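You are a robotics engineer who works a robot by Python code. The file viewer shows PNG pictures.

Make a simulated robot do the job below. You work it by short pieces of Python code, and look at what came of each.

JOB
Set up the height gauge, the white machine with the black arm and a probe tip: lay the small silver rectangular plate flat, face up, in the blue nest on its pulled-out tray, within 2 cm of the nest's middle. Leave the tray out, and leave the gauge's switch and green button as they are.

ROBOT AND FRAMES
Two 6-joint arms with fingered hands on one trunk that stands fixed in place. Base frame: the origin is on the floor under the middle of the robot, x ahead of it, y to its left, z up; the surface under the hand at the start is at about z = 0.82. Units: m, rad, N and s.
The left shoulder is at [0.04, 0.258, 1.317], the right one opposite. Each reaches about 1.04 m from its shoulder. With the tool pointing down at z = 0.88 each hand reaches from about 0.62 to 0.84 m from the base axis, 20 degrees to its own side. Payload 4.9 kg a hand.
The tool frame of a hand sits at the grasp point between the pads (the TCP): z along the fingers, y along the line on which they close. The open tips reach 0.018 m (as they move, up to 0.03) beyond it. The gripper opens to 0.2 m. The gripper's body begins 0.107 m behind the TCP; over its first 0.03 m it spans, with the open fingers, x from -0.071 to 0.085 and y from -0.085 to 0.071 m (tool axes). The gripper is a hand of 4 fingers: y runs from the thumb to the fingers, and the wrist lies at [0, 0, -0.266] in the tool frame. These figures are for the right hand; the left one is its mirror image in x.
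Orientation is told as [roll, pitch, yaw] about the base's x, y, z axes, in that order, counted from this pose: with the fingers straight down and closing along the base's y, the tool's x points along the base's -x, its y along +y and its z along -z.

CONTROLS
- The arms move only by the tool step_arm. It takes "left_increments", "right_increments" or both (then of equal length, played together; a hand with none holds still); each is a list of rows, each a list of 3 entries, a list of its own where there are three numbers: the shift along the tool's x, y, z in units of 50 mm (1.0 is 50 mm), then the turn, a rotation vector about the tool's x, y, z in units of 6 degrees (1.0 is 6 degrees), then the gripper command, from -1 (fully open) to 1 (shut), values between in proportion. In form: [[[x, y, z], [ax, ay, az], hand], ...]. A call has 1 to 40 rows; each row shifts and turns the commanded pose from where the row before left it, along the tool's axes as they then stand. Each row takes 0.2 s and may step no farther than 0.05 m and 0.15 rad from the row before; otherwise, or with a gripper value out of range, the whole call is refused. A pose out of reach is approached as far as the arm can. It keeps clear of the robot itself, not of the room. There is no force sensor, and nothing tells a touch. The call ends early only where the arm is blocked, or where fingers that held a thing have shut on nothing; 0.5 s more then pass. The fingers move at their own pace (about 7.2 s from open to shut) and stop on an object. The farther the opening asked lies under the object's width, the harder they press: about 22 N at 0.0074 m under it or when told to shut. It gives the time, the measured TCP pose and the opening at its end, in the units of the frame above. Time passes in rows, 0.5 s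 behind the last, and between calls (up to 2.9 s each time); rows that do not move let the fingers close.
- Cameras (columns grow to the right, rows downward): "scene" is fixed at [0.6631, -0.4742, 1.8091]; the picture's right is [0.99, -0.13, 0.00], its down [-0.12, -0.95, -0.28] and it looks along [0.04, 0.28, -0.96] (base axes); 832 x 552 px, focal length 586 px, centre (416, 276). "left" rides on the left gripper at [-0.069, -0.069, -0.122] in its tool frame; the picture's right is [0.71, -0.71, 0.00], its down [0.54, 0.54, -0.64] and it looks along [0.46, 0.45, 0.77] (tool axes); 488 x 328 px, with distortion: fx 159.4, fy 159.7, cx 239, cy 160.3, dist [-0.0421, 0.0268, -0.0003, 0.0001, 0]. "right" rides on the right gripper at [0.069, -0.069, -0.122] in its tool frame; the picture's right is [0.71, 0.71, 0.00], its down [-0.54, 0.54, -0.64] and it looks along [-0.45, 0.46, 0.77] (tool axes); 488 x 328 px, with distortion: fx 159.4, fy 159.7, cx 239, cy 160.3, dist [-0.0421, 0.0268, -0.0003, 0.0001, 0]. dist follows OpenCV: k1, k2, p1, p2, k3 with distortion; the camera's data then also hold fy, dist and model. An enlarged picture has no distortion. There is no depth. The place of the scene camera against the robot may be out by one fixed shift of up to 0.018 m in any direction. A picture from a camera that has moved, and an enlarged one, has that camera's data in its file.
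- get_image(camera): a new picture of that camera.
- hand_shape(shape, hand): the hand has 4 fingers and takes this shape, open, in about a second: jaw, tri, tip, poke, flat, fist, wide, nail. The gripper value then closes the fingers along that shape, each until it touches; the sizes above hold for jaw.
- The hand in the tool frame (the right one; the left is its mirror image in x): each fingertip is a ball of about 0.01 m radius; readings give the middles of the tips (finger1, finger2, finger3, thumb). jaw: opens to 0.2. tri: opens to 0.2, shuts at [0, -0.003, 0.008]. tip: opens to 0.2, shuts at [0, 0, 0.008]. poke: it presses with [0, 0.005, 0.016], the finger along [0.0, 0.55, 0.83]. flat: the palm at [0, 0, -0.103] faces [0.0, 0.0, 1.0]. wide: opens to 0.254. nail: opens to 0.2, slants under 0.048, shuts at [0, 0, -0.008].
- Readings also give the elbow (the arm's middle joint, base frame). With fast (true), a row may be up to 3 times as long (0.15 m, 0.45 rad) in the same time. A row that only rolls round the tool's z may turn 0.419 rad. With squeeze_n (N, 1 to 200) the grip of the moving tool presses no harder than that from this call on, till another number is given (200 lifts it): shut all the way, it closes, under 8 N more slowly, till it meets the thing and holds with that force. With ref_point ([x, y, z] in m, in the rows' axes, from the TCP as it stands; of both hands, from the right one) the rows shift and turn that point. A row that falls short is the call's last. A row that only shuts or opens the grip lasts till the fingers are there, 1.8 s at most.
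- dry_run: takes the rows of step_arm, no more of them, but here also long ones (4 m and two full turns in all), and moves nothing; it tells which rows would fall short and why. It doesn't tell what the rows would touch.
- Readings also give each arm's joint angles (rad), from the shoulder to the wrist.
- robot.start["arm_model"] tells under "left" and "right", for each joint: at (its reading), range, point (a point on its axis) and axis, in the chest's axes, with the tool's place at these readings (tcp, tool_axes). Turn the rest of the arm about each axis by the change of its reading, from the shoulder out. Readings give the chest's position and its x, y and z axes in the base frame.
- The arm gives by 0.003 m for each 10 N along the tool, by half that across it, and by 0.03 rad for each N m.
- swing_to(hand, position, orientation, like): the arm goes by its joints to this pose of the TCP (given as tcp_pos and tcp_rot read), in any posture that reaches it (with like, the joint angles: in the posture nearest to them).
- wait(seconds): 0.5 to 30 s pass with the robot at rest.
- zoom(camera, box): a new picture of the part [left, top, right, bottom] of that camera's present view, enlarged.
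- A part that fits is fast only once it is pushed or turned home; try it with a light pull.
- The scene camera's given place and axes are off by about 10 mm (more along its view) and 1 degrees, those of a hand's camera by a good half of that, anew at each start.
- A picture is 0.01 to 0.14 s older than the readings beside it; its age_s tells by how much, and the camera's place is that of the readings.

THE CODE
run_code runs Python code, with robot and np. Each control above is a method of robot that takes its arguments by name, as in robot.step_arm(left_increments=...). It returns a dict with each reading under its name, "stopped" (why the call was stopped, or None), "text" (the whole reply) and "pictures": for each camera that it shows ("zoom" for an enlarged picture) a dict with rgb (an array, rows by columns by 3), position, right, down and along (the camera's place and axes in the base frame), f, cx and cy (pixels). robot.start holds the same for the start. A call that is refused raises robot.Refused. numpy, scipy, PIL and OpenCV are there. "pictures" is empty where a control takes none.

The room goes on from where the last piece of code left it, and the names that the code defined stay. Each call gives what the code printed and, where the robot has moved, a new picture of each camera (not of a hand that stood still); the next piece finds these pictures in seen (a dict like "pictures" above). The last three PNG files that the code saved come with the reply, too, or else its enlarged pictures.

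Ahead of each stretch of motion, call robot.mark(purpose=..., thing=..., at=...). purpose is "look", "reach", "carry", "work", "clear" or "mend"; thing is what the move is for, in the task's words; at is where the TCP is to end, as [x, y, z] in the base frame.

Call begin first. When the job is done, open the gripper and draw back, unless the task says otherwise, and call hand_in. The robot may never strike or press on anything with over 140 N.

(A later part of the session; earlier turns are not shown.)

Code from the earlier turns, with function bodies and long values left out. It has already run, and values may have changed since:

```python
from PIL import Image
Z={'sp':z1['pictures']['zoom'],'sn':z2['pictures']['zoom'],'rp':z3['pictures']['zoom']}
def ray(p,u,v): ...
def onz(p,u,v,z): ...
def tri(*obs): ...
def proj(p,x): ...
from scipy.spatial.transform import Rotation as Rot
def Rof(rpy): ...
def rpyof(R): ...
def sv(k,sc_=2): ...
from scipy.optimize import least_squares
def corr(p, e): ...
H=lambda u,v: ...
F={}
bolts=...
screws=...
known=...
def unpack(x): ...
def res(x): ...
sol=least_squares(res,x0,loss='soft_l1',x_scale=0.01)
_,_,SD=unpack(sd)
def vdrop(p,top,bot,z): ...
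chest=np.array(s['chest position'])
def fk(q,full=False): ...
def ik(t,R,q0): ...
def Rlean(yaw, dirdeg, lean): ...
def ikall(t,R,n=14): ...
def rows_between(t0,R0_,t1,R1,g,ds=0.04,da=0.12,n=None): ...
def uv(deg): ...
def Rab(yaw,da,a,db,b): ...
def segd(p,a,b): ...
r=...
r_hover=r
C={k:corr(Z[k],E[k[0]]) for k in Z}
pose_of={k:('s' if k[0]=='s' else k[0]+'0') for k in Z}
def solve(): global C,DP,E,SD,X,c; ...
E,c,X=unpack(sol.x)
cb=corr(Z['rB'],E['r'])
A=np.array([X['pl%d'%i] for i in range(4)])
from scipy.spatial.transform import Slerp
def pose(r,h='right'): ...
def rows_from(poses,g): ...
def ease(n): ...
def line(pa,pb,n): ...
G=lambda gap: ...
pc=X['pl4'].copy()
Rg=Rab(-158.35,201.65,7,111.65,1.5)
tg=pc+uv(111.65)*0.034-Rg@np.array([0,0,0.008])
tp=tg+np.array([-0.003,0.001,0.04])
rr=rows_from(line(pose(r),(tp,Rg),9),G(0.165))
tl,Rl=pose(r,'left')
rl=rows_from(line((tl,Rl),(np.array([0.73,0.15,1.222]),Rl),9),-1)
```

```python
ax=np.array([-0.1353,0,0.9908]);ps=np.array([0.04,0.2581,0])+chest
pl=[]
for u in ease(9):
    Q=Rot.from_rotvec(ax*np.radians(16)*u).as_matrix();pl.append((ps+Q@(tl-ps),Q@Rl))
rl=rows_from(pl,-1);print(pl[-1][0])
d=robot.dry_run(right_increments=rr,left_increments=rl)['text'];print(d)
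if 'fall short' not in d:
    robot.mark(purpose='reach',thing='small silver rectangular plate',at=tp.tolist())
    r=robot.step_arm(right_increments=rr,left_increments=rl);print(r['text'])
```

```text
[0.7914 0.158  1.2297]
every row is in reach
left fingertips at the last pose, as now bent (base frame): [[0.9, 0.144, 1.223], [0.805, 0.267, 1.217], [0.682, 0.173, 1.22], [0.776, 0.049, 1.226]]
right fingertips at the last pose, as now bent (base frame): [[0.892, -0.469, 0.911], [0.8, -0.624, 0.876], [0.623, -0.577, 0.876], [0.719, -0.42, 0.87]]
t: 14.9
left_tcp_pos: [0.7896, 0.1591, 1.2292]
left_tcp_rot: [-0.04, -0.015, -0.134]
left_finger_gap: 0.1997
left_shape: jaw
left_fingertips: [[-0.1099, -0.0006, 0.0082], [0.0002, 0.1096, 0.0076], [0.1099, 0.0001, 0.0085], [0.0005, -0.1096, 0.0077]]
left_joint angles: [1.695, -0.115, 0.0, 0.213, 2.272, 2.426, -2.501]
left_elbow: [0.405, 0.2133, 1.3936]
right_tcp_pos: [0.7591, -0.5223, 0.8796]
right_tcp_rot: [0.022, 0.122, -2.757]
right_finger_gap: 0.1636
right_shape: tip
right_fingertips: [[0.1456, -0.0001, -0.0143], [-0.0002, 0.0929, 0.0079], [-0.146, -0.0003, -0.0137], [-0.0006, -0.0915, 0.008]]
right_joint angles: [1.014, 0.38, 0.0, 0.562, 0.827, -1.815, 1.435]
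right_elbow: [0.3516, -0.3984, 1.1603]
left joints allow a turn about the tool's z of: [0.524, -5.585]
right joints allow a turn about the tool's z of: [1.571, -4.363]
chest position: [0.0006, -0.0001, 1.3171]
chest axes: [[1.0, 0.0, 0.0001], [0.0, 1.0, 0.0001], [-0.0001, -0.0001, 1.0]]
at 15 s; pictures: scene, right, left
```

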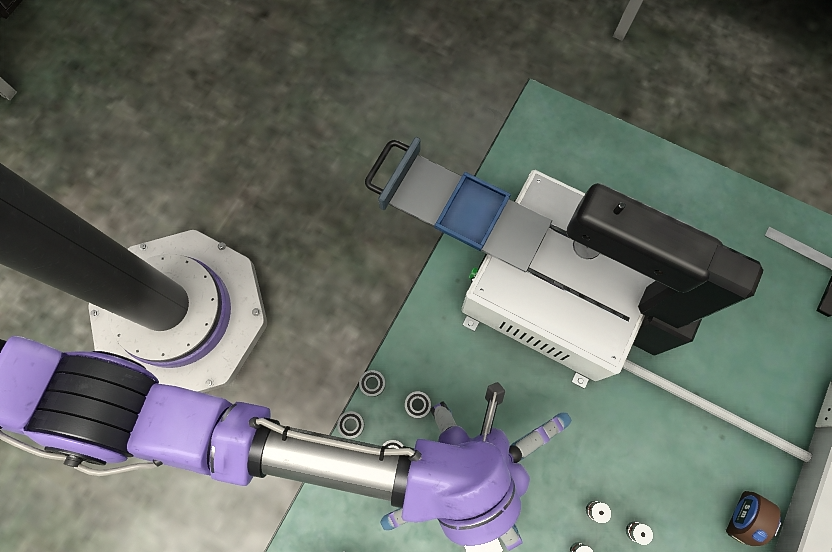

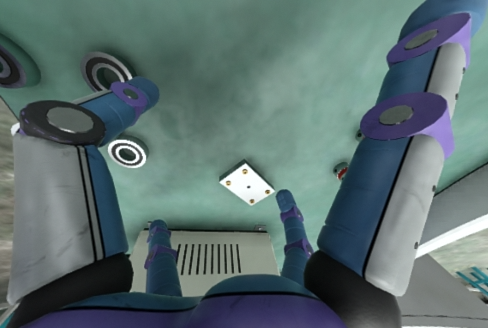

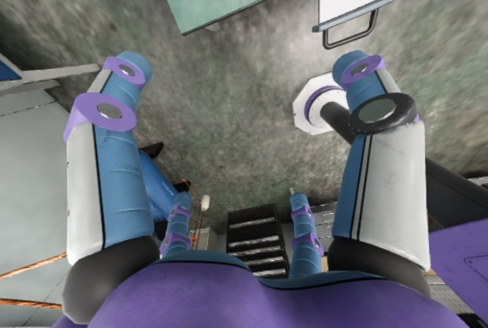

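```python
r_pre=r
Z['rD']=robot.zoom(camera='right',box=[208,152,312,222])['pictures']['zoom']
Z['rE']=robot.zoom(camera='right',box=[40,45,230,173])['pictures']['zoom']
Z['sh']=robot.zoom(camera='scene',box=[350,385,602,552])['pictures']['zoom']
sv('rD');sv('rE');sv('sh',1)
for k in ('rD','rE','sh'): C[k]=corr(Z[k],E[k[0]])
for k,ns in (('rD',['pl0','pl1','pl2','pl3','pl4']),('rE',['b2','b3'])):
    for n in ns: print(k,n,2*proj(C[k],X[n]))
t,R=pose(r)
for f in r['right_fingertips']:
    x=t+R@np.array(f);print(x,2*proj(C['rD'],x),2*proj(C['rE'],x),proj(C['sh'],x))
```

```text
rD pl0 [ 342.9881 -275.7997]
rD pl1 [ 80.7122 -21.0643]
rD pl2 [458.7549 253.5521]
rD pl3 [705.8746  64.6106]
rD pl4 [408.0532  23.7743]
rE b2 [358.0278 171.7287]
rE b3 [447.9075 556.3782]
[ 0.8913 -0.4683  0.9115] [ 2017.5187 -1143.9906] [1954.3022  -75.6877] [698.9319 116.9241]
[ 0.7945 -0.6084  0.8738] [707.0357 408.0417] [1240.1546  770.0921] [523.179  475.1752]
[ 0.623  -0.5767  0.8754] [-465.4966  688.9179] [601.1832 923.1556] [126.0346 451.6438]
[ 0.7254 -0.4374  0.8696] [-566.6542 -549.1535] [546.0574 248.4687] [312.3356  98.8588]
at 15 s; pictures: rD.png, rE.png, sh.png
```

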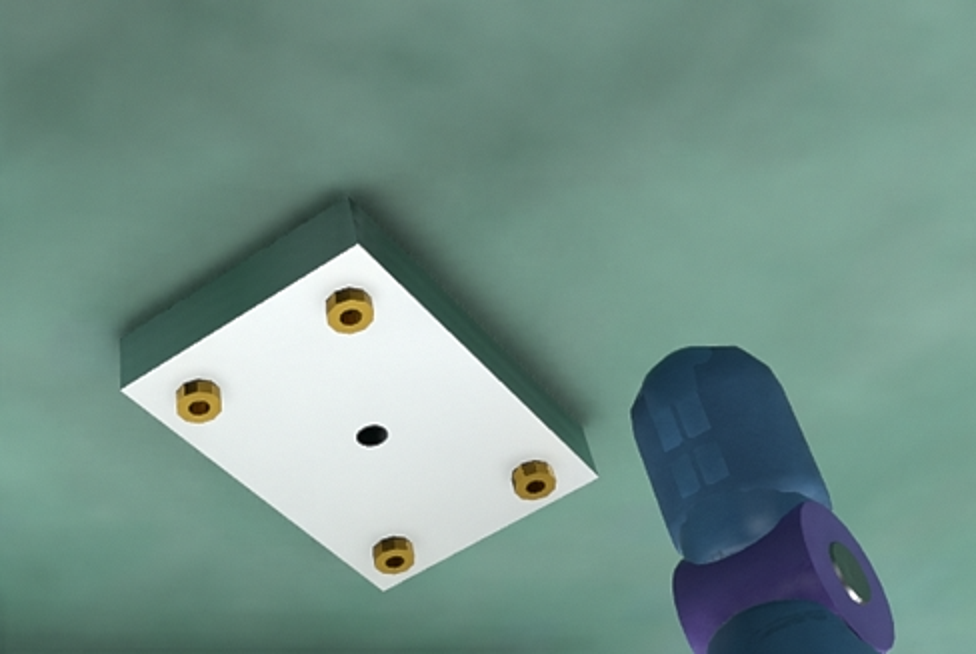

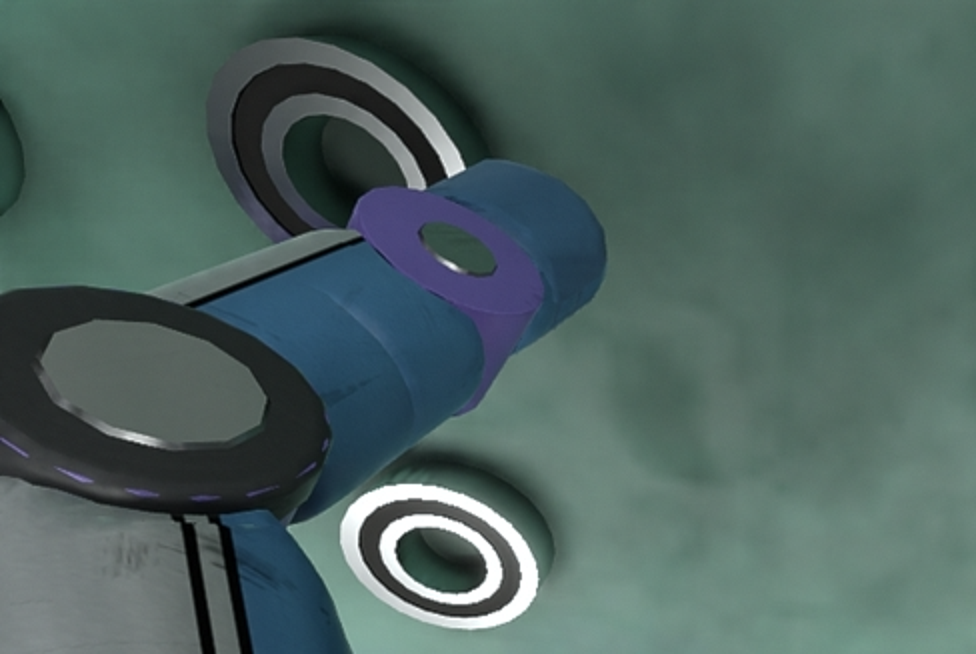

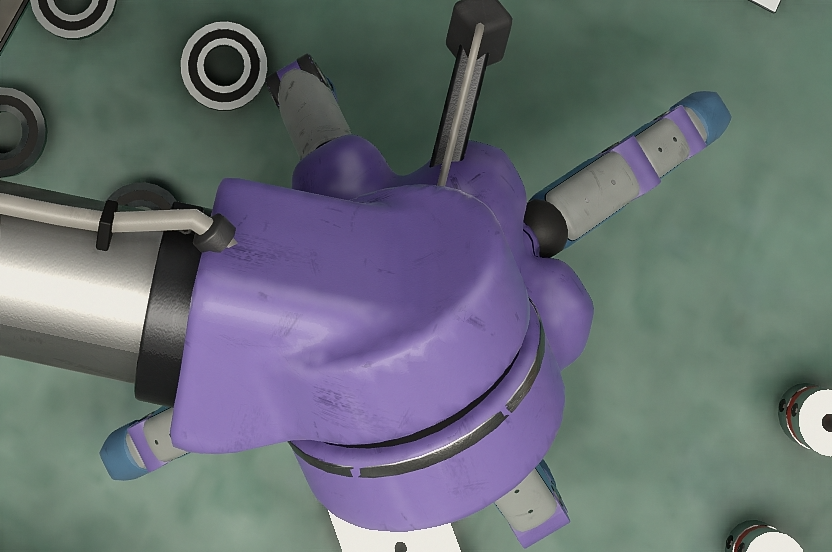

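```python
pts=[(358,243),(121,389),(383.5,590.5),(598,476.5),(372,435.5)]
A=np.array([onz(C['rD'],*H(*q),0.8338) for q in pts]);print(A)
for i in range(4):
    d=A[(i+1)%4]-A[i];print(' pl ',np.linalg.norm(d),np.degrees(np.arctan2(d[1],d[0])))
print(onz(C['sh'],400.5,548,0.8338))
print(vdrop(C['rD'],H(358,243),H(349,194),0.8338))
g=robot.get_image(camera='scene');Image.fromarray(g['pictures']['scene']['rgb']).save('sc.png')
Z['rF']=robot.zoom(camera='right',box=[130,130,370,291])['pictures']['zoom'];sv('rF');C['rF']=corr(Z['rF'],E['r'])
Z['rD2']=robot.zoom(camera='right',box=[208,152,312,222])['pictures']['zoom'];sv('rD2')
```

```text
[[ 0.7537 -0.5919  0.8338]
 [ 0.7054 -0.6034  0.8338]
 [ 0.7238 -0.6811  0.8338]
 [ 0.7721 -0.6694  0.8338]
 [ 0.7387 -0.6366  0.8338]]
 pl  0.049745472816278814 -166.56245826394124
 pl  0.07979683352946561 -76.6655963432693
 pl  0.0497158005366745 13.533678255342728
 pl  0.07971347476582889 103.31291786644003
[ 0.7394 -0.6373  0.8338]
(array([0.012]), array([-0.5634,  0.117 ]))
at 15 s; pictures: sc.png, rF.png, rD2.png
```

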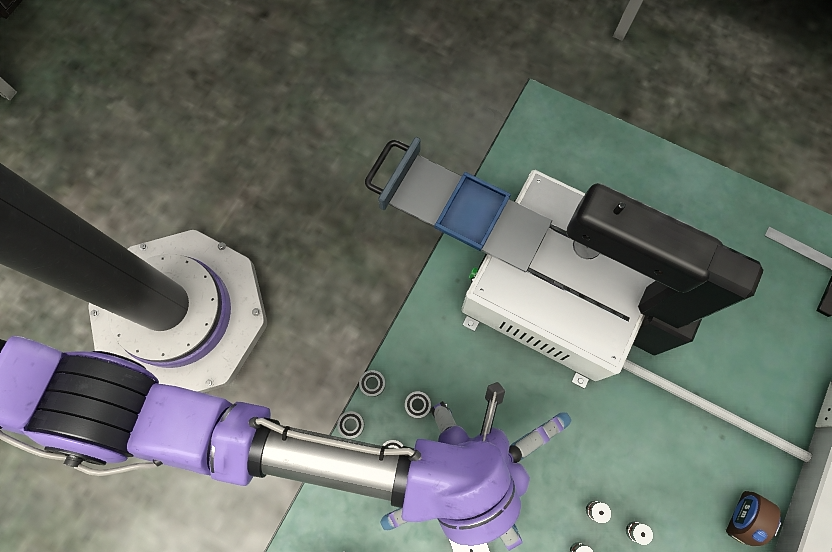

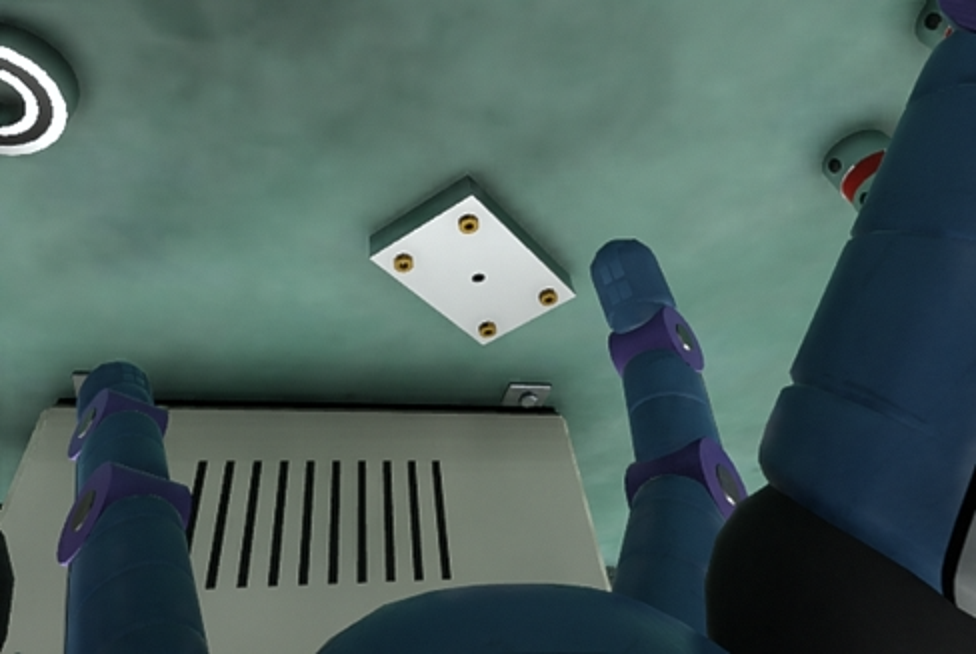

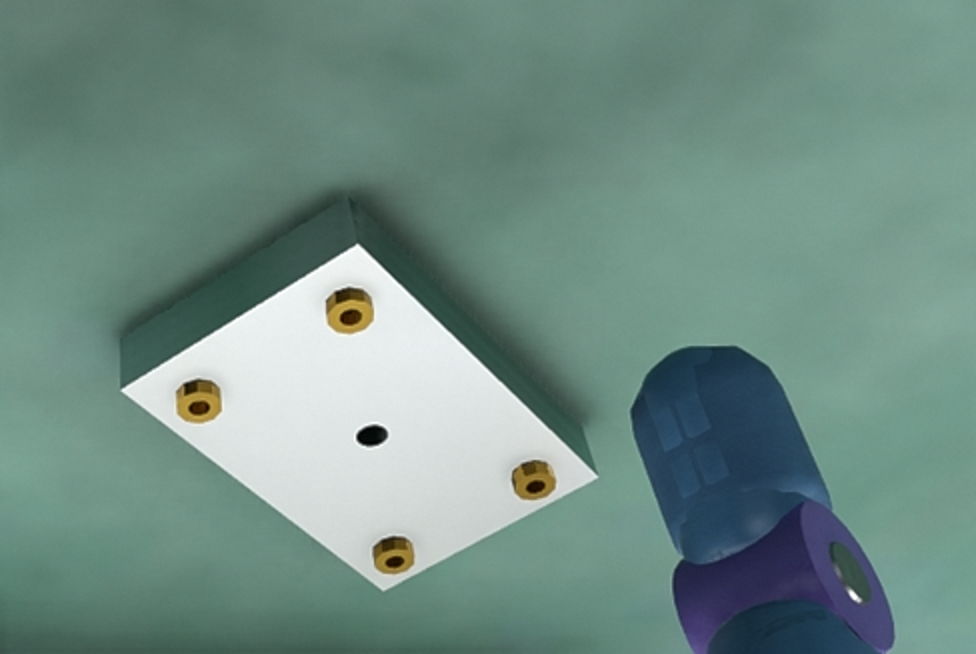

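```python
C['rm']=corr(Z['rm'],E['r']+DP['r0'])
print('foot',tri((C['rm'],*H(380,556)),(C['rF'],*H(529,400))))
print('corner low front',tri((C['rm'],*H(622,338)),(C['rF'],*H(42,411))))
nw=uv(54.7)
for q,z in (((60,402),0.821),((553,410),0.821),((45,408),0.826),((566,417),0.826),((45,408),0.83),((566,417),0.83),((75,372),0.823),((552,382),0.823)):
    x=onz(C['rF'],*H(*q),z);print(q,x,x@nw)
print(onz(C['rm'],*H(624,335),0.826)@nw,onz(C['rm'],*H(590,385),0.925)@nw,onz(C['rm'],*H(262,642),0.925)@nw)
pc=np.array([onz(C['rD'],*H(*q),0.8332) for q in pts[:4]]).mean(0);print(pc)
pc[2]=0.8325
qn=np.array(r['right_joint angles'])
for a,b in ((7,1.5),(7.7,1),(7.7,1.5),(8,1.5),(8,2)):
    for d in (0.02,0.025,0.03,0.035):
        R=Rab(-166.6,193.4,a,103.4,b);t=pc-R@np.array([0,d,0.008])
        q,e=ik(t,R,qn);lf=t+R@np.array([-0.146,0,-0.0137])
        print(a,b,d,q[3].round(3),round(e,4),'low finger',lf,round(lf@nw,4),'near open z',(t+R@np.array([0,-0.092,0.008]))[2].round(4))
```

```text
foot (array([ 0.7249, -0.7459,  0.8284]), [0.0009, 0.0009])
corner low front (array([ 0.5319, -0.6229,  0.8336]), [0.0025, 0.0025])
(60, 402) [ 0.5247 -0.6323  0.821 ] -0.2128636012812065
(553, 410) [ 0.731  -0.7778  0.821 ] -0.21235202761730682
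(45, 408) [ 0.523  -0.6272  0.826 ] -0.20965297205788772
(566, 417) [ 0.7368 -0.7798  0.826 ] -0.21062488498921692
(45, 408) [ 0.5289 -0.6229  0.83  ] -0.2027313689066615
(566, 417) [ 0.738  -0.7721  0.83  ] -0.20368185670478073
(75, 372) [ 0.5494 -0.6152  0.823 ] -0.18459659330695274
(552, 382) [ 0.7396 -0.747   0.823 ] -0.18233576056892625
-0.20180069126382766 -0.2036545646295844 -0.20393089925236546
[ 0.7386 -0.6372  0.8332]
7 1.5 0.02 0.169 0.0056 low finger [ 0.5903 -0.6516  0.8357] -0.1906 near open z 0.8296
7 1.5 0.025 0.169 0.0031 low finger [ 0.5892 -0.6467  0.8356] -0.1873 near open z 0.8294
7 1.5 0.03 0.169 0.0007 low finger [ 0.588  -0.6419  0.8355] -0.184 near open z 0.8293
7 1.5 0.035 0.321 0.0 low finger [ 0.5869 -0.637   0.8353] -0.1807 near open z 0.8292
7.7 1 0.02 0.169 0.005 low finger [ 0.5903 -0.6517  0.8341] -0.1908 near open z 0.8306
7.7 1 0.025 0.17 0.0025 low finger [ 0.5892 -0.6468  0.834 ] -0.1875 near open z 0.8305
7.7 1 0.03 0.169 0.0001 low finger [ 0.588  -0.642   0.8339] -0.1842 near open z 0.8304
7.7 1 0.035 0.348 0.0 low finger [ 0.5869 -0.6371  0.8338] -0.1809 near open z 0.8303
7.7 1.5 0.02 0.169 0.0039 low finger [ 0.5903 -0.6516  0.8339] -0.1907 near open z 0.8296
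7.7 1.5 0.025 0.169 0.0014 low finger [ 0.5892 -0.6467  0.8338] -0.1874 near open z 0.8294
7.7 1.5 0.03 0.287 0.0 low finger [ 0.588  -0.6419  0.8337] -0.1841 near open z 0.8293
7.7 1.5 0.035 0.385 0.0 low finger [ 0.5869 -0.637   0.8335] -0.1808 near open z 0.8292
8 1.5 0.02 0.169 0.0031 low finger [ 0.5903 -0.6516  0.8331] -0.1907 near open z 0.8296
8 1.5 0.025 0.169 0.0007 low finger [ 0.5892 -0.6468  0.833 ] -0.1874 near open z 0.8294
8 1.5 0.03 0.324 0.0 low finger [ 0.588  -0.6419  0.8329] -0.1841 near open z 0.8293
8 1.5 0.035 0.407 0.0 low finger [ 0.5869 -0.637   0.8328] -0.1808 near open z 0.8292
8 2 0.02 0.169 0.002 low finger [ 0.5903 -0.6515  0.833 ] -0.1906 near open z 0.8286
8 2 0.025 0.247 0.0 low finger [ 0.5891 -0.6467  0.8328] -0.1873 near open z 0.8284
8 2 0.03 0.366 0.0 low finger [ 0.588  -0.6418  0.8326] -0.184 near open z 0.8283
8 2 0.035 0.436 0.0 low finger [ 0.5869 -0.6369  0.8324] -0.1807 near open z 0.8281
at 15 s; pictures: none, as the robot has not moved
```

```python
import cv2
def draw_ball(im,p,x,rad=0.01,sc_=2,col=(255,255,0)):
    d=x-p['position'];L=np.linalg.norm(d);d/=L
    a=np.cross(d,[0.3,0.5,0.8]);a/=np.linalg.norm(a);b=np.cross(d,a)
    cc=x-d*rad**2/L;rr_=rad*np.sqrt(1-(rad/L)**2)
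    P=np.array([proj(p,cc+rr_*(a*np.cos(w)+b*np.sin(w)))*sc_ for w in np.linspace(0,6.283,48)])
    cv2.polylines(im,[P.round().astype(np.int32)],True,col,1,cv2.LINE_AA)
t,R=pose(r);tiles=[]
for i,(cx,cy,w) in enumerate([(440,32,94),(285,202,50),(158,230,44),(138,94,70)]):
    z=robot.zoom(camera='right',box=[int(cx-w/2),int(cy-w/3),int(cx+w/2),int(cy+w/3)])['pictures']['zoom'];Z['rf%d'%i]=z
    im=np.zeros((328,488,3),np.uint8);a=z['rgb'][:328,:488];im[:a.shape[0],:a.shape[1]]=a
    x=t+R@np.array(r['right_fingertips'][i]);p=corr(z,E['r']);print(proj(p,x))
    draw_ball(im,p,x,sc_=1);tiles.append(im)
Image.fromarray(np.vstack([np.hstack(tiles[:2]),np.hstack(tiles[2:])])).save('tips.png')
```

```text
[213.1656 126.9206]
[229.8814 108.1389]
[250.5072 120.466 ]
[311.8166 163.572 ]
at 15 s; pictures: tips.png
```

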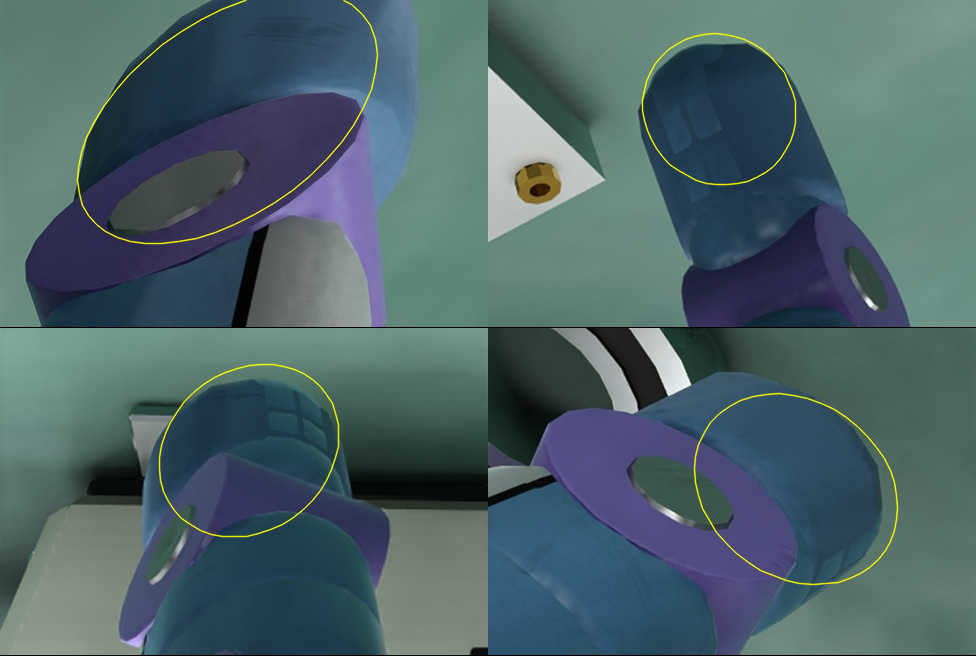

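```python
pc[2]=0.831
Rg=Rab(-166.6,193.4,8.2,103.4,0.5);dd=0.035
tg=pc-Rg@np.array([0,dd,0.008]);print(tg,ik(tg,Rg,qn))
def bez(P,u):
    P=[np.array(p,float) for p in P]
    while len(P)>1: P=[a+(b-a)*u for a,b in zip(P[:-1],P[1:])]
    return P[0]
def curve(P,Ra,Rb,n):
    sl=Slerp([0,1],Rot.from_matrix([Ra,Rb]));return [(bez(P,u),sl(min(u,1)).as_matrix()) for u in ease(n)]
t,R=pose(r);tp=tg+[0,0,0.019]
rr=rows_from(curve([t,tg+[0,0,0.04],tp],R,Rg,6),G(0.165))
d=robot.dry_run(right_increments=rr+rows_from(line((tp,Rg),(tg,Rg),3),G(0.165)))['text'];print(d)
if 'fall short' not in d:
    robot.mark(purpose='reach',thing='small silver rectangular plate',at=tg.tolist())
    r=robot.step_arm(right_increments=rr)
    def show(r):
        print({k:r[k] for k in r if k.startswith('right') or k in('t','stopped')})
        t,R=pose(r);print(np.array([t+R@np.array(f) for f in r['right_fingertips']]))
    show(r);print(rpyof(Rg))
    Z['rG']=robot.zoom(camera='right',box=[205,135,315,222])['pictures']['zoom'];sv('rG');C['rG']=corr(Z['rG'],E['r'])
```

```text
[ 0.7293 -0.6033  0.8386] (array([ 1.0525,  0.4819,  0.    ,  0.3419,  0.7914, -1.59  ,  1.3376]), np.float64(1.907210653373057e-12))
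every row is in reach
right fingertips at the last pose, as now bent (base frame): [[0.867, -0.571, 0.875], [0.751, -0.694, 0.833], [0.586, -0.637, 0.832], [0.709, -0.514, 0.831]]
{'stopped': None, 't': 16.9, 'right_tcp_pos': [0.729, -0.6054, 0.8591], 'right_tcp_rot': [0.014, 0.142, -2.911], 'right_finger_gap': 0.1636, 'right_shape': 'tip', 'right_fingertips': [[0.1456, -0.0001, -0.0143], [-0.0002, 0.0929, 0.0079], [-0.146, -0.0003, -0.0137], [-0.0006, -0.0915, 0.008]], 'right_joint angles': [1.016, 0.492, 0.0, 0.454, 0.841, -1.688, 1.407], 'right_elbow': [0.3368, -0.4347, 1.1711], "right joints allow a turn about the tool's z of": [1.571, -4.363]}
[[ 0.8673 -0.5726  0.8939]
 [ 0.751  -0.6958  0.8525]
 [ 0.5863 -0.6384  0.852 ]
 [ 0.7088 -0.5163  0.8498]]
[ 0.0088  0.1431 -2.9071]
at 17 s; pictures: scene, right, rG.png
```

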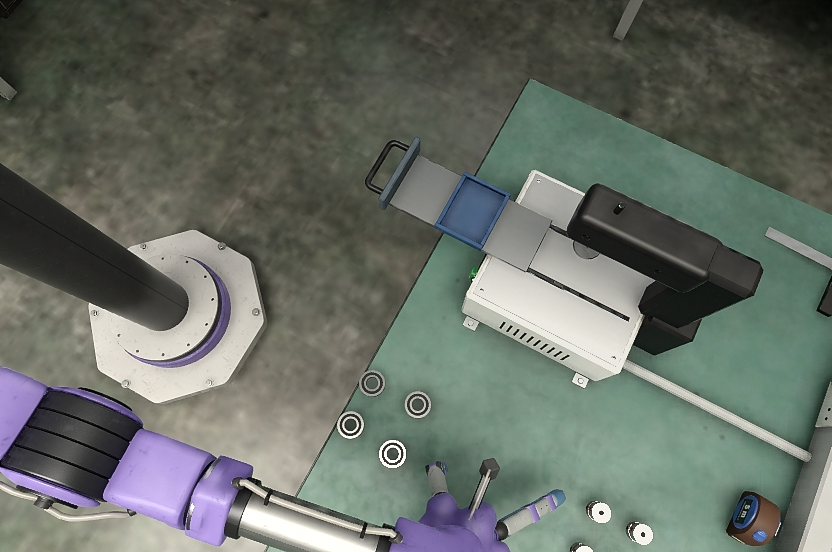

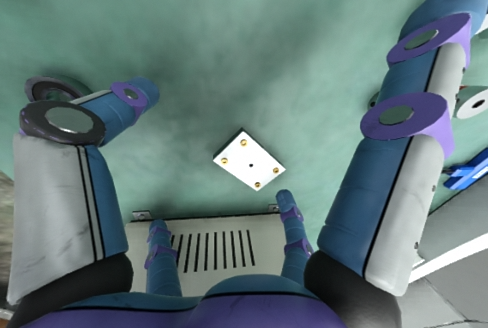

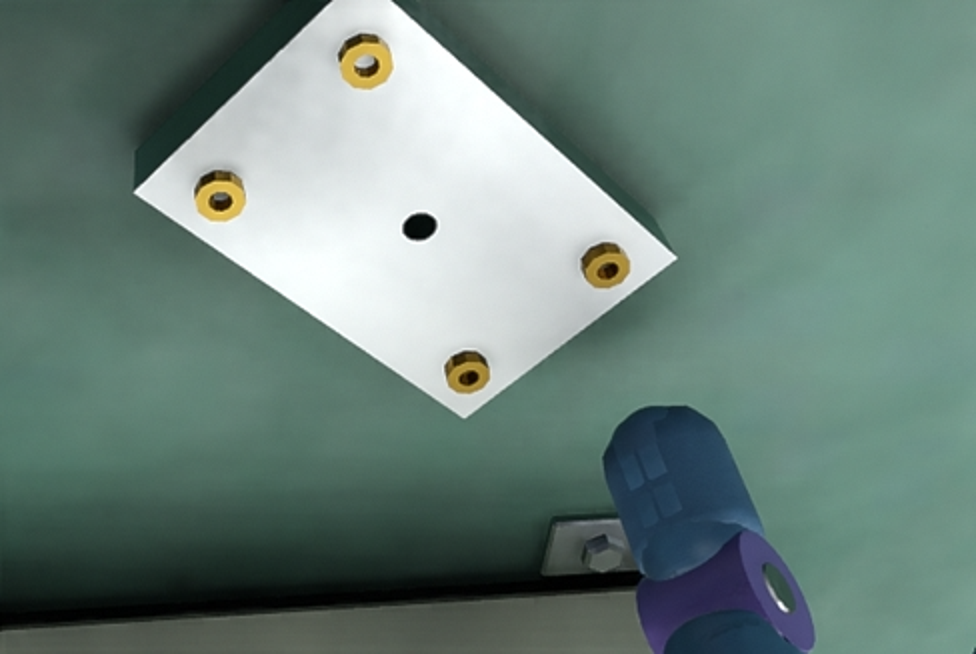

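```python
def T4(p): T=np.eye(4);T[:3,:3]=p[1];T[:3,3]=p[0];return T
def P4(T): return T[:3,3].copy(),T[:3,:3].copy()
R_a=Rab(-158.4,201.6,7,111.6,1.5);R_b=Rab(-158.35,201.65,7,111.65,1.5)
T=T4((np.array([0.725,-0.53,1.02]),R_a))
T=T@np.linalg.inv(T4(pose(r_hover)))@T4((np.array([0.7594,-0.5232,0.8809]),R_b));print(T[:3,3],rpyof(T[:3,:3]),r_pre['right_tcp_pos'],r_pre['right_tcp_rot'])
T=T@np.linalg.inv(T4(pose(r_pre)))@T4((tp,Rg));print(T[:3,3],rpyof(T[:3,:3]),r['right_tcp_pos'],r['right_tcp_rot'])
cmd=P4(T)
PL=np.array([[0.025,-0.04,0],[-0.025,-0.04,0],[-0.025,0.04,0],[0.025,0.04,0],[0,0,0]])  # tool-like axes: y toward finger2, z down
def fitplate(p,obs,T0,flat=False):
    def f(x):
        R=Rot.from_rotvec(x[3:]).as_matrix()@T0[1]
        e=np.concatenate([proj(p,x[:3]+R@PL[i])-np.array(H(*q)) for i,q in obs.items()])
        return np.concatenate([e,1e4*R[:2,2]]) if flat else e
    o=least_squares(f,np.concatenate([T0[0],np.zeros(3)]),x_scale=0.01)
    return o.x[:3],Rot.from_rotvec(o.x[3:]).as_matrix()@T0[1],np.abs(o.fun).max()
obs={1:(133,192),2:(464,418),3:(678,258),4:(420,226.5)}
t,R=pose(r)
for fl in (False,True):
    x,Rp,e=fitplate(C['rG'],obs,(pc,Rof([0,0,np.radians(-166.6)])),fl)
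    print(x,np.degrees(rpyof(Rp)),e,'in tool',R.T@(x-t))
print(onz(C['rG'],*H(420,226.5),0.8325))
```

```text
[ 0.7588 -0.5229  0.8808] [ 0.0246  0.1213 -2.7591] [0.7591, -0.5223, 0.8796] [0.022, 0.122, -2.757]
[ 0.7288 -0.6039  0.859 ] [ 0.0115  0.1428 -2.9091] [0.729, -0.6054, 0.8591] [0.014, 0.142, -2.911]
[ 0.7358 -0.6387  0.834 ] [  -0.302     0.1175 -167.4267] 0.09005065268472379 in tool [-0.0046  0.0337  0.0252]
[ 0.7357 -0.6389  0.8337] [  -0.        0.     -167.3162] 0.22629113166317438 in tool [-0.0047  0.0338  0.0255]
[ 0.7355 -0.6398  0.8325]
at 17 s; pictures: none, as the robot has not moved
```

```python
for k in ('rD','rE','rF'): pose_of[k]='r2'
pose_of['rG']='r3';pose_of['sh']='s';pose_of['rm']='r0'
for i in (1,2,3,4): F['q%d'%i]=[('rD',H(*pts[i])),('rG',H(*obs[i]))]
F['q4'].append(('sh',(400.5,548)))
F['fm']=[('rm',H(380,556)),('rF',H(529,400)),('rG',H(603,558))]
F['b3'].append(('rE',H(442,561)))
solve()
for n in ('pl4','q1','q2','q3','q4','n0','n1','n3'): print(n,X[n],SD[n])
print(np.linalg.norm(X['q1']-X['q2']),np.linalg.norm(X['q3']-X['q2']),np.linalg.norm(X['pl1']-X['pl2']),np.linalg.norm(X['pl3']-X['pl2']))
x,Rp,e=fitplate(corr(Z['rG'],E['r']),obs,(pc,Rof([0,0,np.radians(-166.6)])),True);print(x,np.degrees(rpyof(Rp)),e,'in tool',R.T@(x-t))
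```

```text
{'s': array([ 0.0127,  0.0057,  0.0194, -0.0002, -0.0003, -0.0007]), 'r': array([ 0.0064, -0.0061, -0.0029, -0.0025,  0.0022,  0.004 ]), 'l': array([-0.0004, -0.0024, -0.0049,  0.0035, -0.0046, -0.0031])} {'l0': array([-0.    , -0.    , -0.    ,  0.0001, -0.0001, -0.0001]), 'r0': array([ 0.    , -0.    , -0.0001,  0.0005, -0.0016,  0.0015]), 'r1': array([-0.0004,  0.0005, -0.0001, -0.0018,  0.0006, -0.0024]), 'r2': array([-0.0001,  0.0001,  0.0004, -0.0002, -0.0006,  0.0009]), 'r3': array([ 0.0009, -0.0022, -0.0002,  0.0009,  0.0017, -0.0005]), 's': array([0., 0., 0., 0., 0., 0.])} [ 0.2448  0.049  -0.1199  0.1433  0.1418 -0.0019] 0.5476529135333185 4.411556170583974
pl4 [ 0.7749 -0.5557  0.834 ] [0.0009 0.0008 0.0036]
q1 [ 0.7048 -0.6042  0.8323] [0.001  0.0012 0.0034]
q2 [ 0.7227 -0.6822  0.8322] [0.0012 0.0026 0.0039]
q3 [ 0.7714 -0.6733  0.8304] [0.0011 0.0021 0.0037]
q4 [ 0.7382 -0.6375  0.8326] [0.0009 0.0009 0.0034]
n0 [ 0.8025 -0.0813  0.9575] [0.001  0.0018 0.0036]
n1 [ 0.8668 -0.1283  0.9575] [0.0011 0.0018 0.0036]
n3 [ 0.7441 -0.1636  0.9574] [0.0009 0.0015 0.0036]
0.08005587375154277 0.049487534578630504 0.07992457659991148 0.049987424264502964
[ 0.7359 -0.6387  0.8334] [  -0.        0.     -167.3902] 0.26216628329501646 in tool [-0.0046  0.0337  0.0258]
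at 17 s; pictures: none, as the robot has not moved
```

```python
for i in (1,2,3): F.pop('q%d'%i)
F['q4']=[o for o in F['q4'] if o[0]!='rG']
solve()
print(2*proj(corr(Z['rG'],E['r']),X['fm']),(603,558))
Z['rH']=robot.zoom(camera='right',box=[118,190,208,250])['pictures']['zoom'];sv('rH');pose_of['rH']='r3'
Z['rI']=robot.zoom(camera='right',box=[196,122,308,197])['pictures']['zoom'];sv('rI');pose_of['rI']='r3'
f1=onz(C['rm'],*H(613,368),X['fm'][2]);print(f1,2*proj(corr(Z['rH'],E['r']),f1))
x,Rp,e=fitplate(C['rG'],obs,(pc,Rof([0,0,np.radians(-166.6)])),True);print(x,np.degrees(rpyof(Rp)),e,X['q4'])
```

```text
{'s': array([ 0.0129,  0.0062,  0.0189,  0.0005, -0.0006, -0.0012]), 'r': array([ 0.0062, -0.0048, -0.0037, -0.0022,  0.0024,  0.0037]), 'l': array([-0.0001, -0.0022, -0.006 ,  0.0029, -0.0046, -0.0033])} {'l0': array([-0.    , -0.    , -0.0001,  0.0001, -0.0001, -0.0001]), 'r0': array([-0.    , -0.0001,  0.    ,  0.0005, -0.0015,  0.0017]), 'r1': array([-0.0002,  0.0003, -0.0002, -0.0012,  0.0008, -0.0025]), 'r2': array([ 0.0001, -0.0001,  0.0001,  0.    ,  0.0002,  0.0004]), 'r3': array([ 0.0001, -0.0001,  0.    ,  0.0003,  0.0003, -0.0001]), 's': array([0., 0., 0., 0., 0., 0.])} [ 0.2448  0.0502 -0.1193  0.1433  0.1429 -0.0013] 0.46025300486645315 1.6907233252426674
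[604.7624 555.9717] (603, 558)
[ 0.5517 -0.6263  0.8309] [249.9783 306.5189]
[ 0.7356 -0.639   0.8345] [  -0.        0.     -167.3483] 0.29093582849526456 [ 0.7384 -0.6371  0.8342]
at 17 s; pictures: rH.png, rI.png
```

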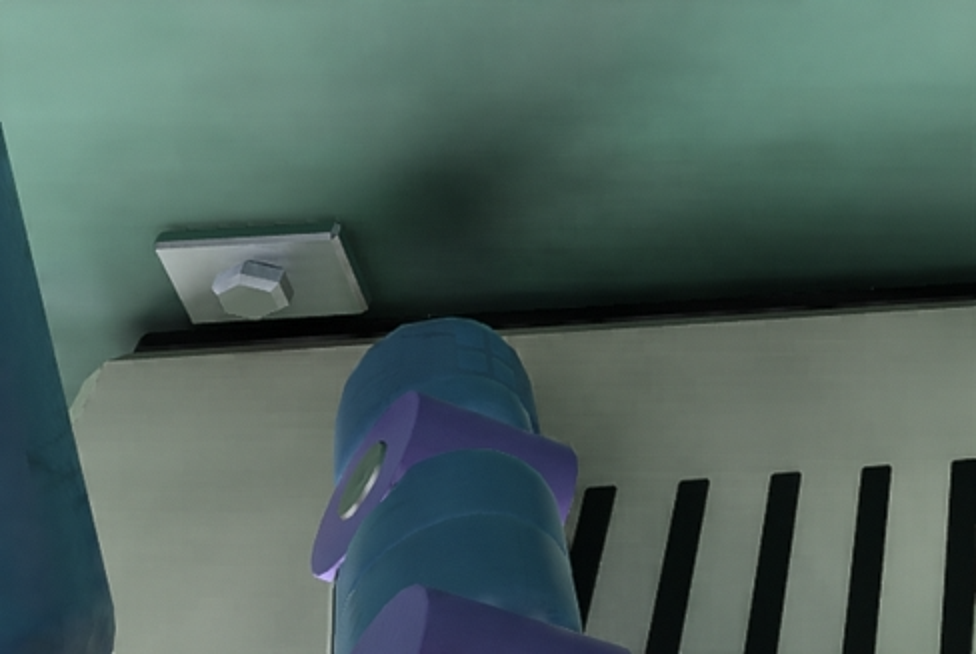

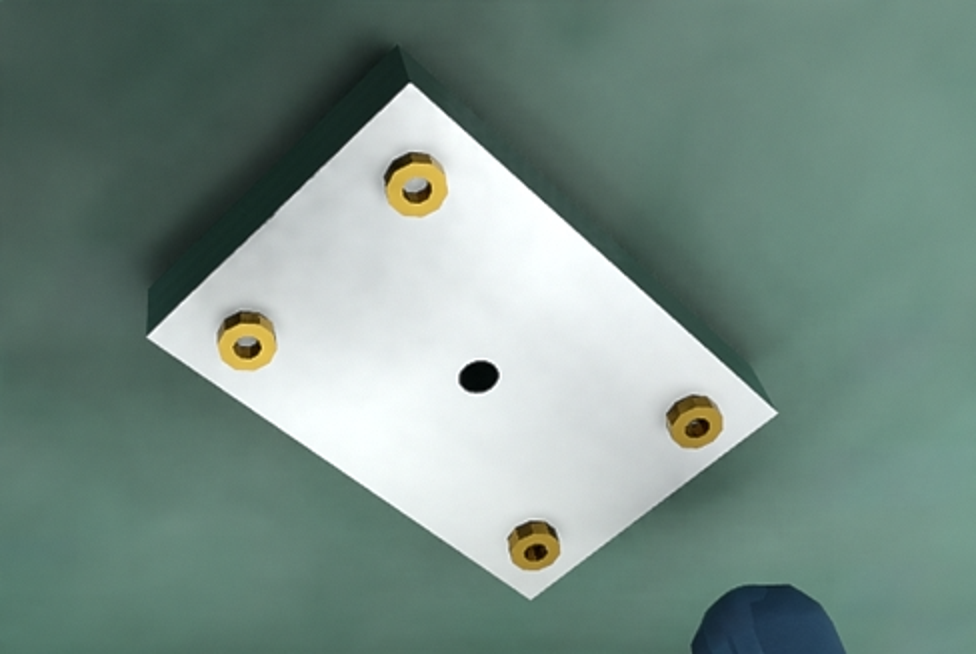

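```python
pc=np.array([0.7359,-0.6388,0.8315])
Rg=Rab(-167.3,192.7,8.2,102.7,0.6);dd=0.034
tg=pc-Rg@np.array([0,dd,0.008]);print(tg,ik(tg,Rg,qn))
rr=rows_from(line(pose(r),(tg,Rg),4),G(0.165))
ZERO=lambda g:[[0,0,0],[0,0,0],g]
d=robot.dry_run(right_increments=rr)['text'];print(d)
if 'fall short' not in d:
    robot.mark(purpose='reach',thing='small silver rectangular plate',at=tg.tolist())
    r=robot.step_arm(right_increments=rr+[ZERO(1),ZERO(1)],squeeze_n=14);show(r)
    Z['rJ']=robot.zoom(camera='right',box=[170,110,305,200])['pictures']['zoom'];sv('rJ');C['rJ']=corr(Z['rJ'],E['r'])
```

```text
[ 0.7273 -0.6058  0.8391] (array([ 1.0318,  0.4868,  0.    ,  0.3762,  0.8055, -1.6074,  1.3612]), np.float64(4.0381194834903075e-09))
every row is in reach
right fingertips at the last pose, as now bent (base frame): [[0.866, -0.572, 0.874], [0.749, -0.695, 0.832], [0.584, -0.637, 0.831], [0.708, -0.514, 0.83]]
{'stopped': None, 't': 23.7, 'right_tcp_pos': [0.7266, -0.6038, 0.84], 'right_tcp_rot': [0.006, 0.141, -2.919], 'right_finger_gap': 0.0916, 'right_shape': 'tip', 'right_fingertips': [[0.1456, -0.0001, -0.0143], [-0.0002, 0.0821, 0.0081], [-0.146, -0.0003, -0.0137], [0.0, -0.0292, 0.0073]], 'right_joint angles': [1.033, 0.485, 0.0, 0.379, 0.812, -1.618, 1.365], 'right_elbow': [0.3395, -0.43, 1.1765], "right joints allow a turn about the tool's z of": [1.571, -4.363]}
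[[ 0.8652 -0.5722  0.8746]
 [ 0.7456 -0.6837  0.8324]
 [ 0.5837 -0.6358  0.833 ]
 [ 0.7212 -0.5751  0.8326]]
at 24 s; pictures: scene, right, rJ.png
```

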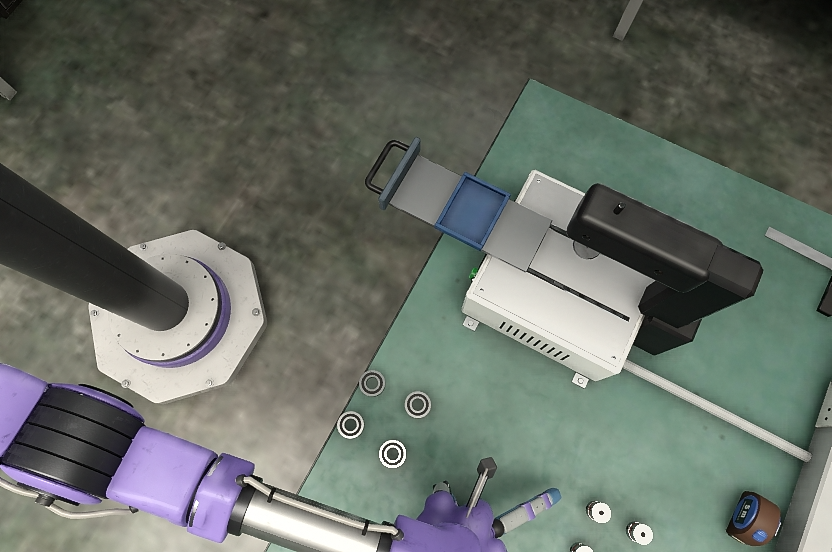

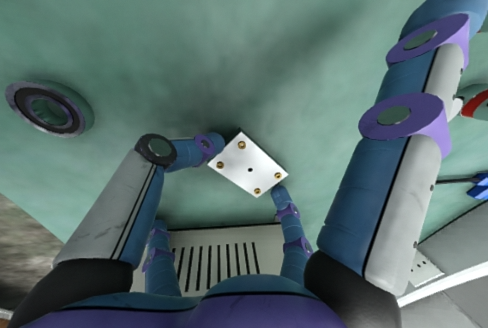

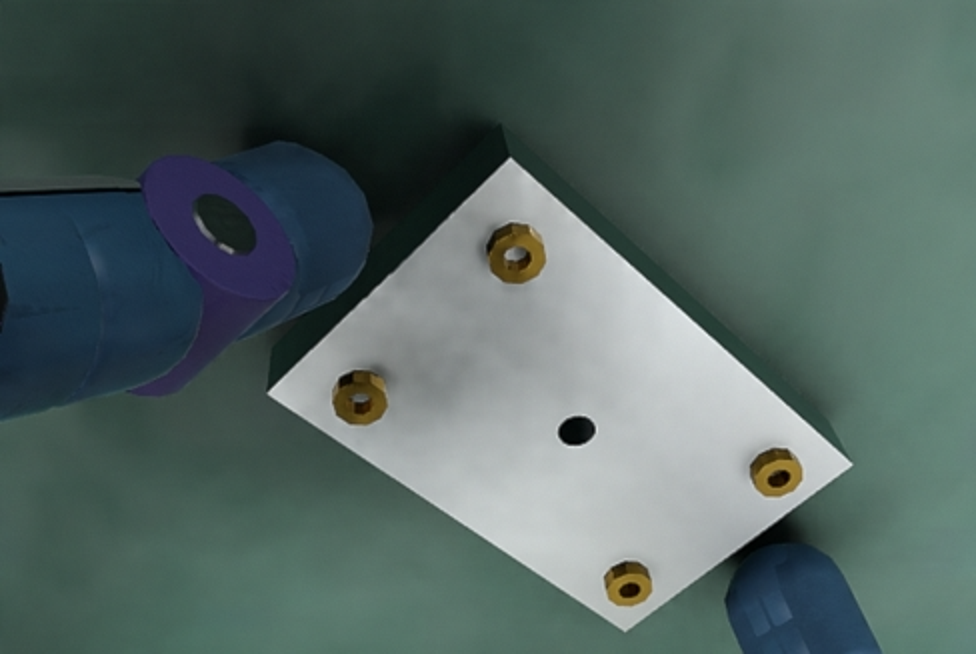

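```python
t,R=pose(r)
obs={0:(510,157),1:(267,393),2:(625.5,632),3:(853,464),4:(576.5,430.5)}
for fl in (False,True):
    x,Rp,e=fitplate(C['rJ'],obs,(pc,Rof([0,0,np.radians(-166.6)])),fl)
    print(x,np.degrees(rpyof(Rp)),e,'in tool',R.T@(x-t))
r=robot.step_arm(right_increments=[ZERO(1)]);show(r)
Z['rK']=robot.zoom(camera='right',box=[175,118,310,208])['pictures']['zoom'];sv('rK');C['rK']=corr(Z['rK'],E['r'])
```

```text
[ 0.7336 -0.6281  0.833 ] [   0.191    -0.0501 -167.6242] 0.07984649997203519 in tool [0.0005 0.0252 0.0073]
[ 0.7337 -0.628   0.8331] [   0.       -0.     -167.6597] 0.24336004035797032 in tool [0.0006 0.0251 0.0072]
{'stopped': None, 't': 25.1, 'right_tcp_pos': [0.7255, -0.6038, 0.8404], 'right_tcp_rot': [0.007, 0.129, -2.916], 'right_finger_gap': 0.0782, 'right_shape': 'tip', 'right_fingertips': [[0.1278, 0.0003, 0.0003], [0.0004, 0.0768, 0.0082], [-0.1362, -0.0001, -0.0051], [-0.0005, -0.0177, 0.0065]], 'right_joint angles': [1.047, 0.483, 0.0, 0.356, 0.796, -1.616, 1.363], 'right_elbow': [0.3418, -0.4332, 1.1784], "right joints allow a turn about the tool's z of": [1.571, -4.363]}
[[ 0.8491 -0.5757  0.8565]
 [ 0.744  -0.6784  0.8329]
 [ 0.5932 -0.634   0.8279]
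 [ 0.7219 -0.5865  0.8338]]
at 25 s; pictures: scene, right, rK.png
```

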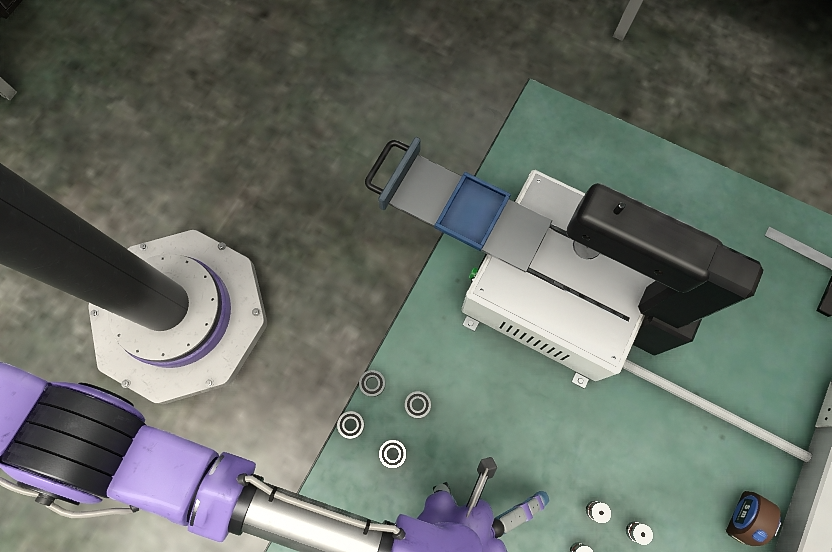

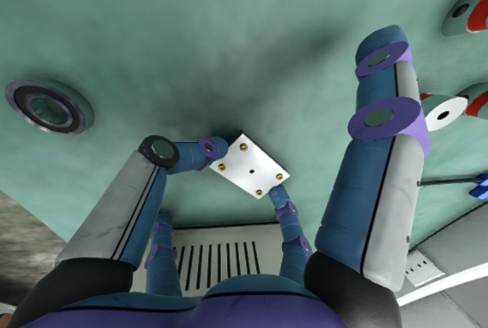

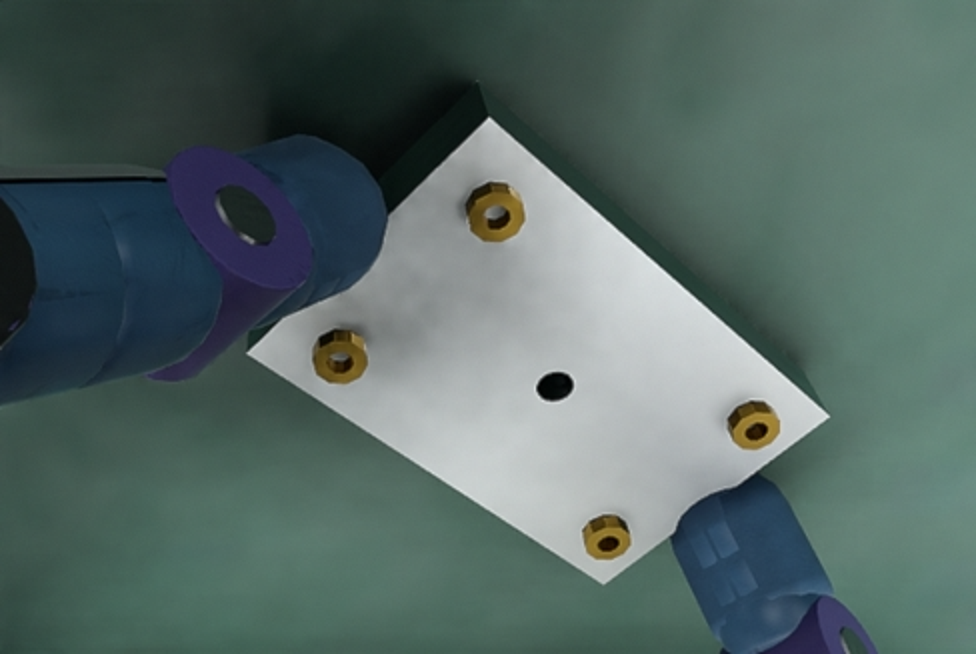

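```python
t,R=pose(r)
obs={0:(489.5,117),1:(246.5,352),2:(604,584.5),3:(830.5,417.5),4:(555,386)}
for fl in (False,True):
    x,Rp,e=fitplate(C['rK'],obs,(pc,Rof([0,0,np.radians(-166.6)])),fl)
    print(x,np.degrees(rpyof(Rp)),e,'in tool',R.T@(x-t),np.degrees(Rot.from_matrix(R.T@Rp).as_rotvec()))
tiles=[]
for i,(cx,cy,w) in enumerate([(382,48,80),(278,193,44),(162,222,44),(214,150,56)]):
    z=robot.zoom(camera='right',box=[int(cx-w/2),int(cy-w/3),int(cx+w/2),int(cy+w/3)])['pictures']['zoom']
    im=np.zeros((328,488,3),np.uint8);a=z['rgb'][:328,:488];im[:a.shape[0],:a.shape[1]]=a
    xx=t+R@np.array(r['right_fingertips'][i]);p=corr(z,E['r'])
    draw_ball(im,p,xx,sc_=1);tiles.append(im)
Image.fromarray(np.vstack([np.hstack(tiles[:2]),np.hstack(tiles[2:])])).save('tips.png')
print(r['text'])
```

```text
[ 0.7326 -0.6321  0.8346] [   0.0185   -0.683  -167.3018] 0.22891274017081287 in tool [-0.0001  0.0291  0.006 ] [ 0.3686 -8.075   0.1975]
[ 0.7326 -0.6319  0.8348] [  -0.       -0.0001 -167.2225] 0.6212814325828049 in tool [-0.0001  0.029   0.0059] [ 0.391  -7.3917  0.122 ]
t: 25.1
left_tcp_pos: [0.7896, 0.1589, 1.2291]
left_tcp_rot: [-0.039, -0.014, -0.134]
left_finger_gap: 0.1997
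left_shape: jaw
left_fingertips: [[-0.1099, -0.0006, 0.0082], [0.0002, 0.1096, 0.0076], [0.1099, 0.0001, 0.0085], [0.0005, -0.1096, 0.0077]]
left_joint angles: [1.7, -0.115, 0.0, 0.202, 2.278, 2.416, -2.496]
left_elbow: [0.4024, 0.2149, 1.3973]
right_tcp_pos: [0.7255, -0.6038, 0.8404]
right_tcp_rot: [0.007, 0.129, -2.916]
right_finger_gap: 0.0782
right_shape: tip
right_fingertips: [[0.1278, 0.0003, 0.0003], [0.0004, 0.0768, 0.0082], [-0.1362, -0.0001, -0.0051], [-0.0005, -0.0177, 0.0065]]
right_joint angles: [1.047, 0.483, 0.0, 0.356, 0.796, -1.616, 1.363]
right_elbow: [0.3418, -0.4332, 1.1784]
right joints allow a turn about the tool's z of: [1.571, -4.363]
chest position: [0.0006, -0.0, 1.3171]
chest axes: [[1.0, -0.0001, 0.0001], [0.0001, 1.0, 0.0], [-0.0001, 0.0, 1.0]]
at 25 s; pictures: tips.png
```

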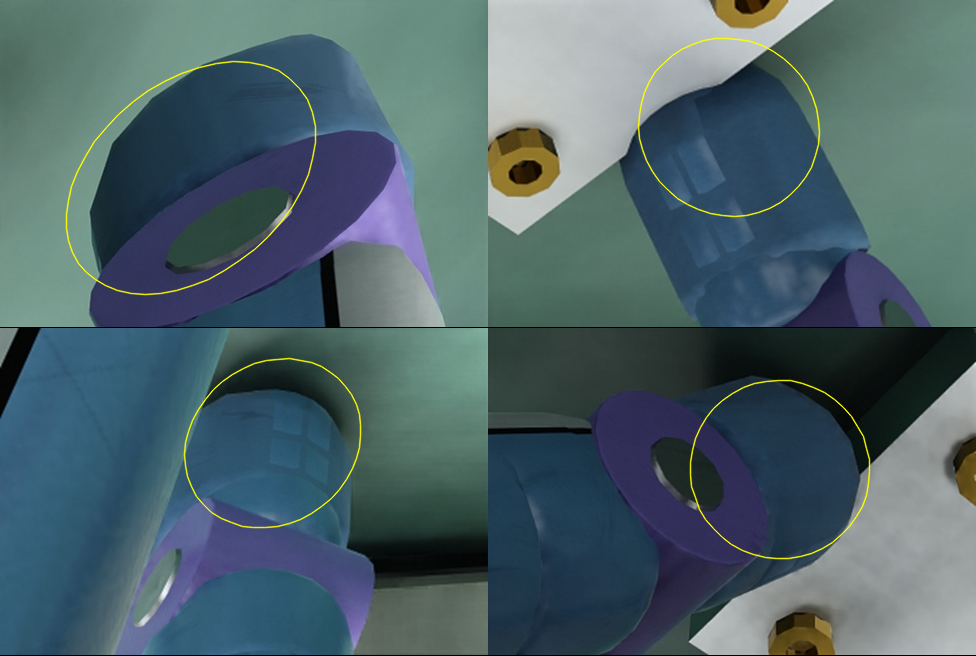

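```python
t,R=pose(r)
t1=t+np.array([0.0,0.004,0.03])
robot.mark(purpose='carry',thing='small silver rectangular plate',at=[0.79,-0.168,0.974])
r=robot.step_arm(right_increments=rows_from(line((t,R),(t1,R),4),1));show(r)
Z['rL']=robot.zoom(camera='right',box=[175,118,310,208])['pictures']['zoom'];sv('rL');C['rL']=corr(Z['rL'],E['r'])
```

```text
{'stopped': None, 't': 26.4, 'right_tcp_pos': [0.7267, -0.6003, 0.8693], 'right_tcp_rot': [0.008, 0.142, -2.917], 'right_finger_gap': 0.0782, 'right_shape': 'tip', 'right_fingertips': [[0.115, -0.0006, 0.0058], [0.0004, 0.0768, 0.0082], [-0.116, 0.0, 0.006], [-0.0005, -0.0177, 0.0065]], 'right_joint angles': [0.974, 0.497, 0.0, 0.548, 0.897, -1.765, 1.47], 'right_elbow': [0.3326, -0.436, 1.1634], "right joints allow a turn about the tool's z of": [1.396, -4.363]}
[[ 0.8384 -0.5742  0.8798]
 [ 0.7453 -0.6749  0.8618]
 [ 0.6156 -0.6257  0.8469]
 [ 0.7232 -0.583   0.8627]]
at 26 s; pictures: scene, right, rL.png
```

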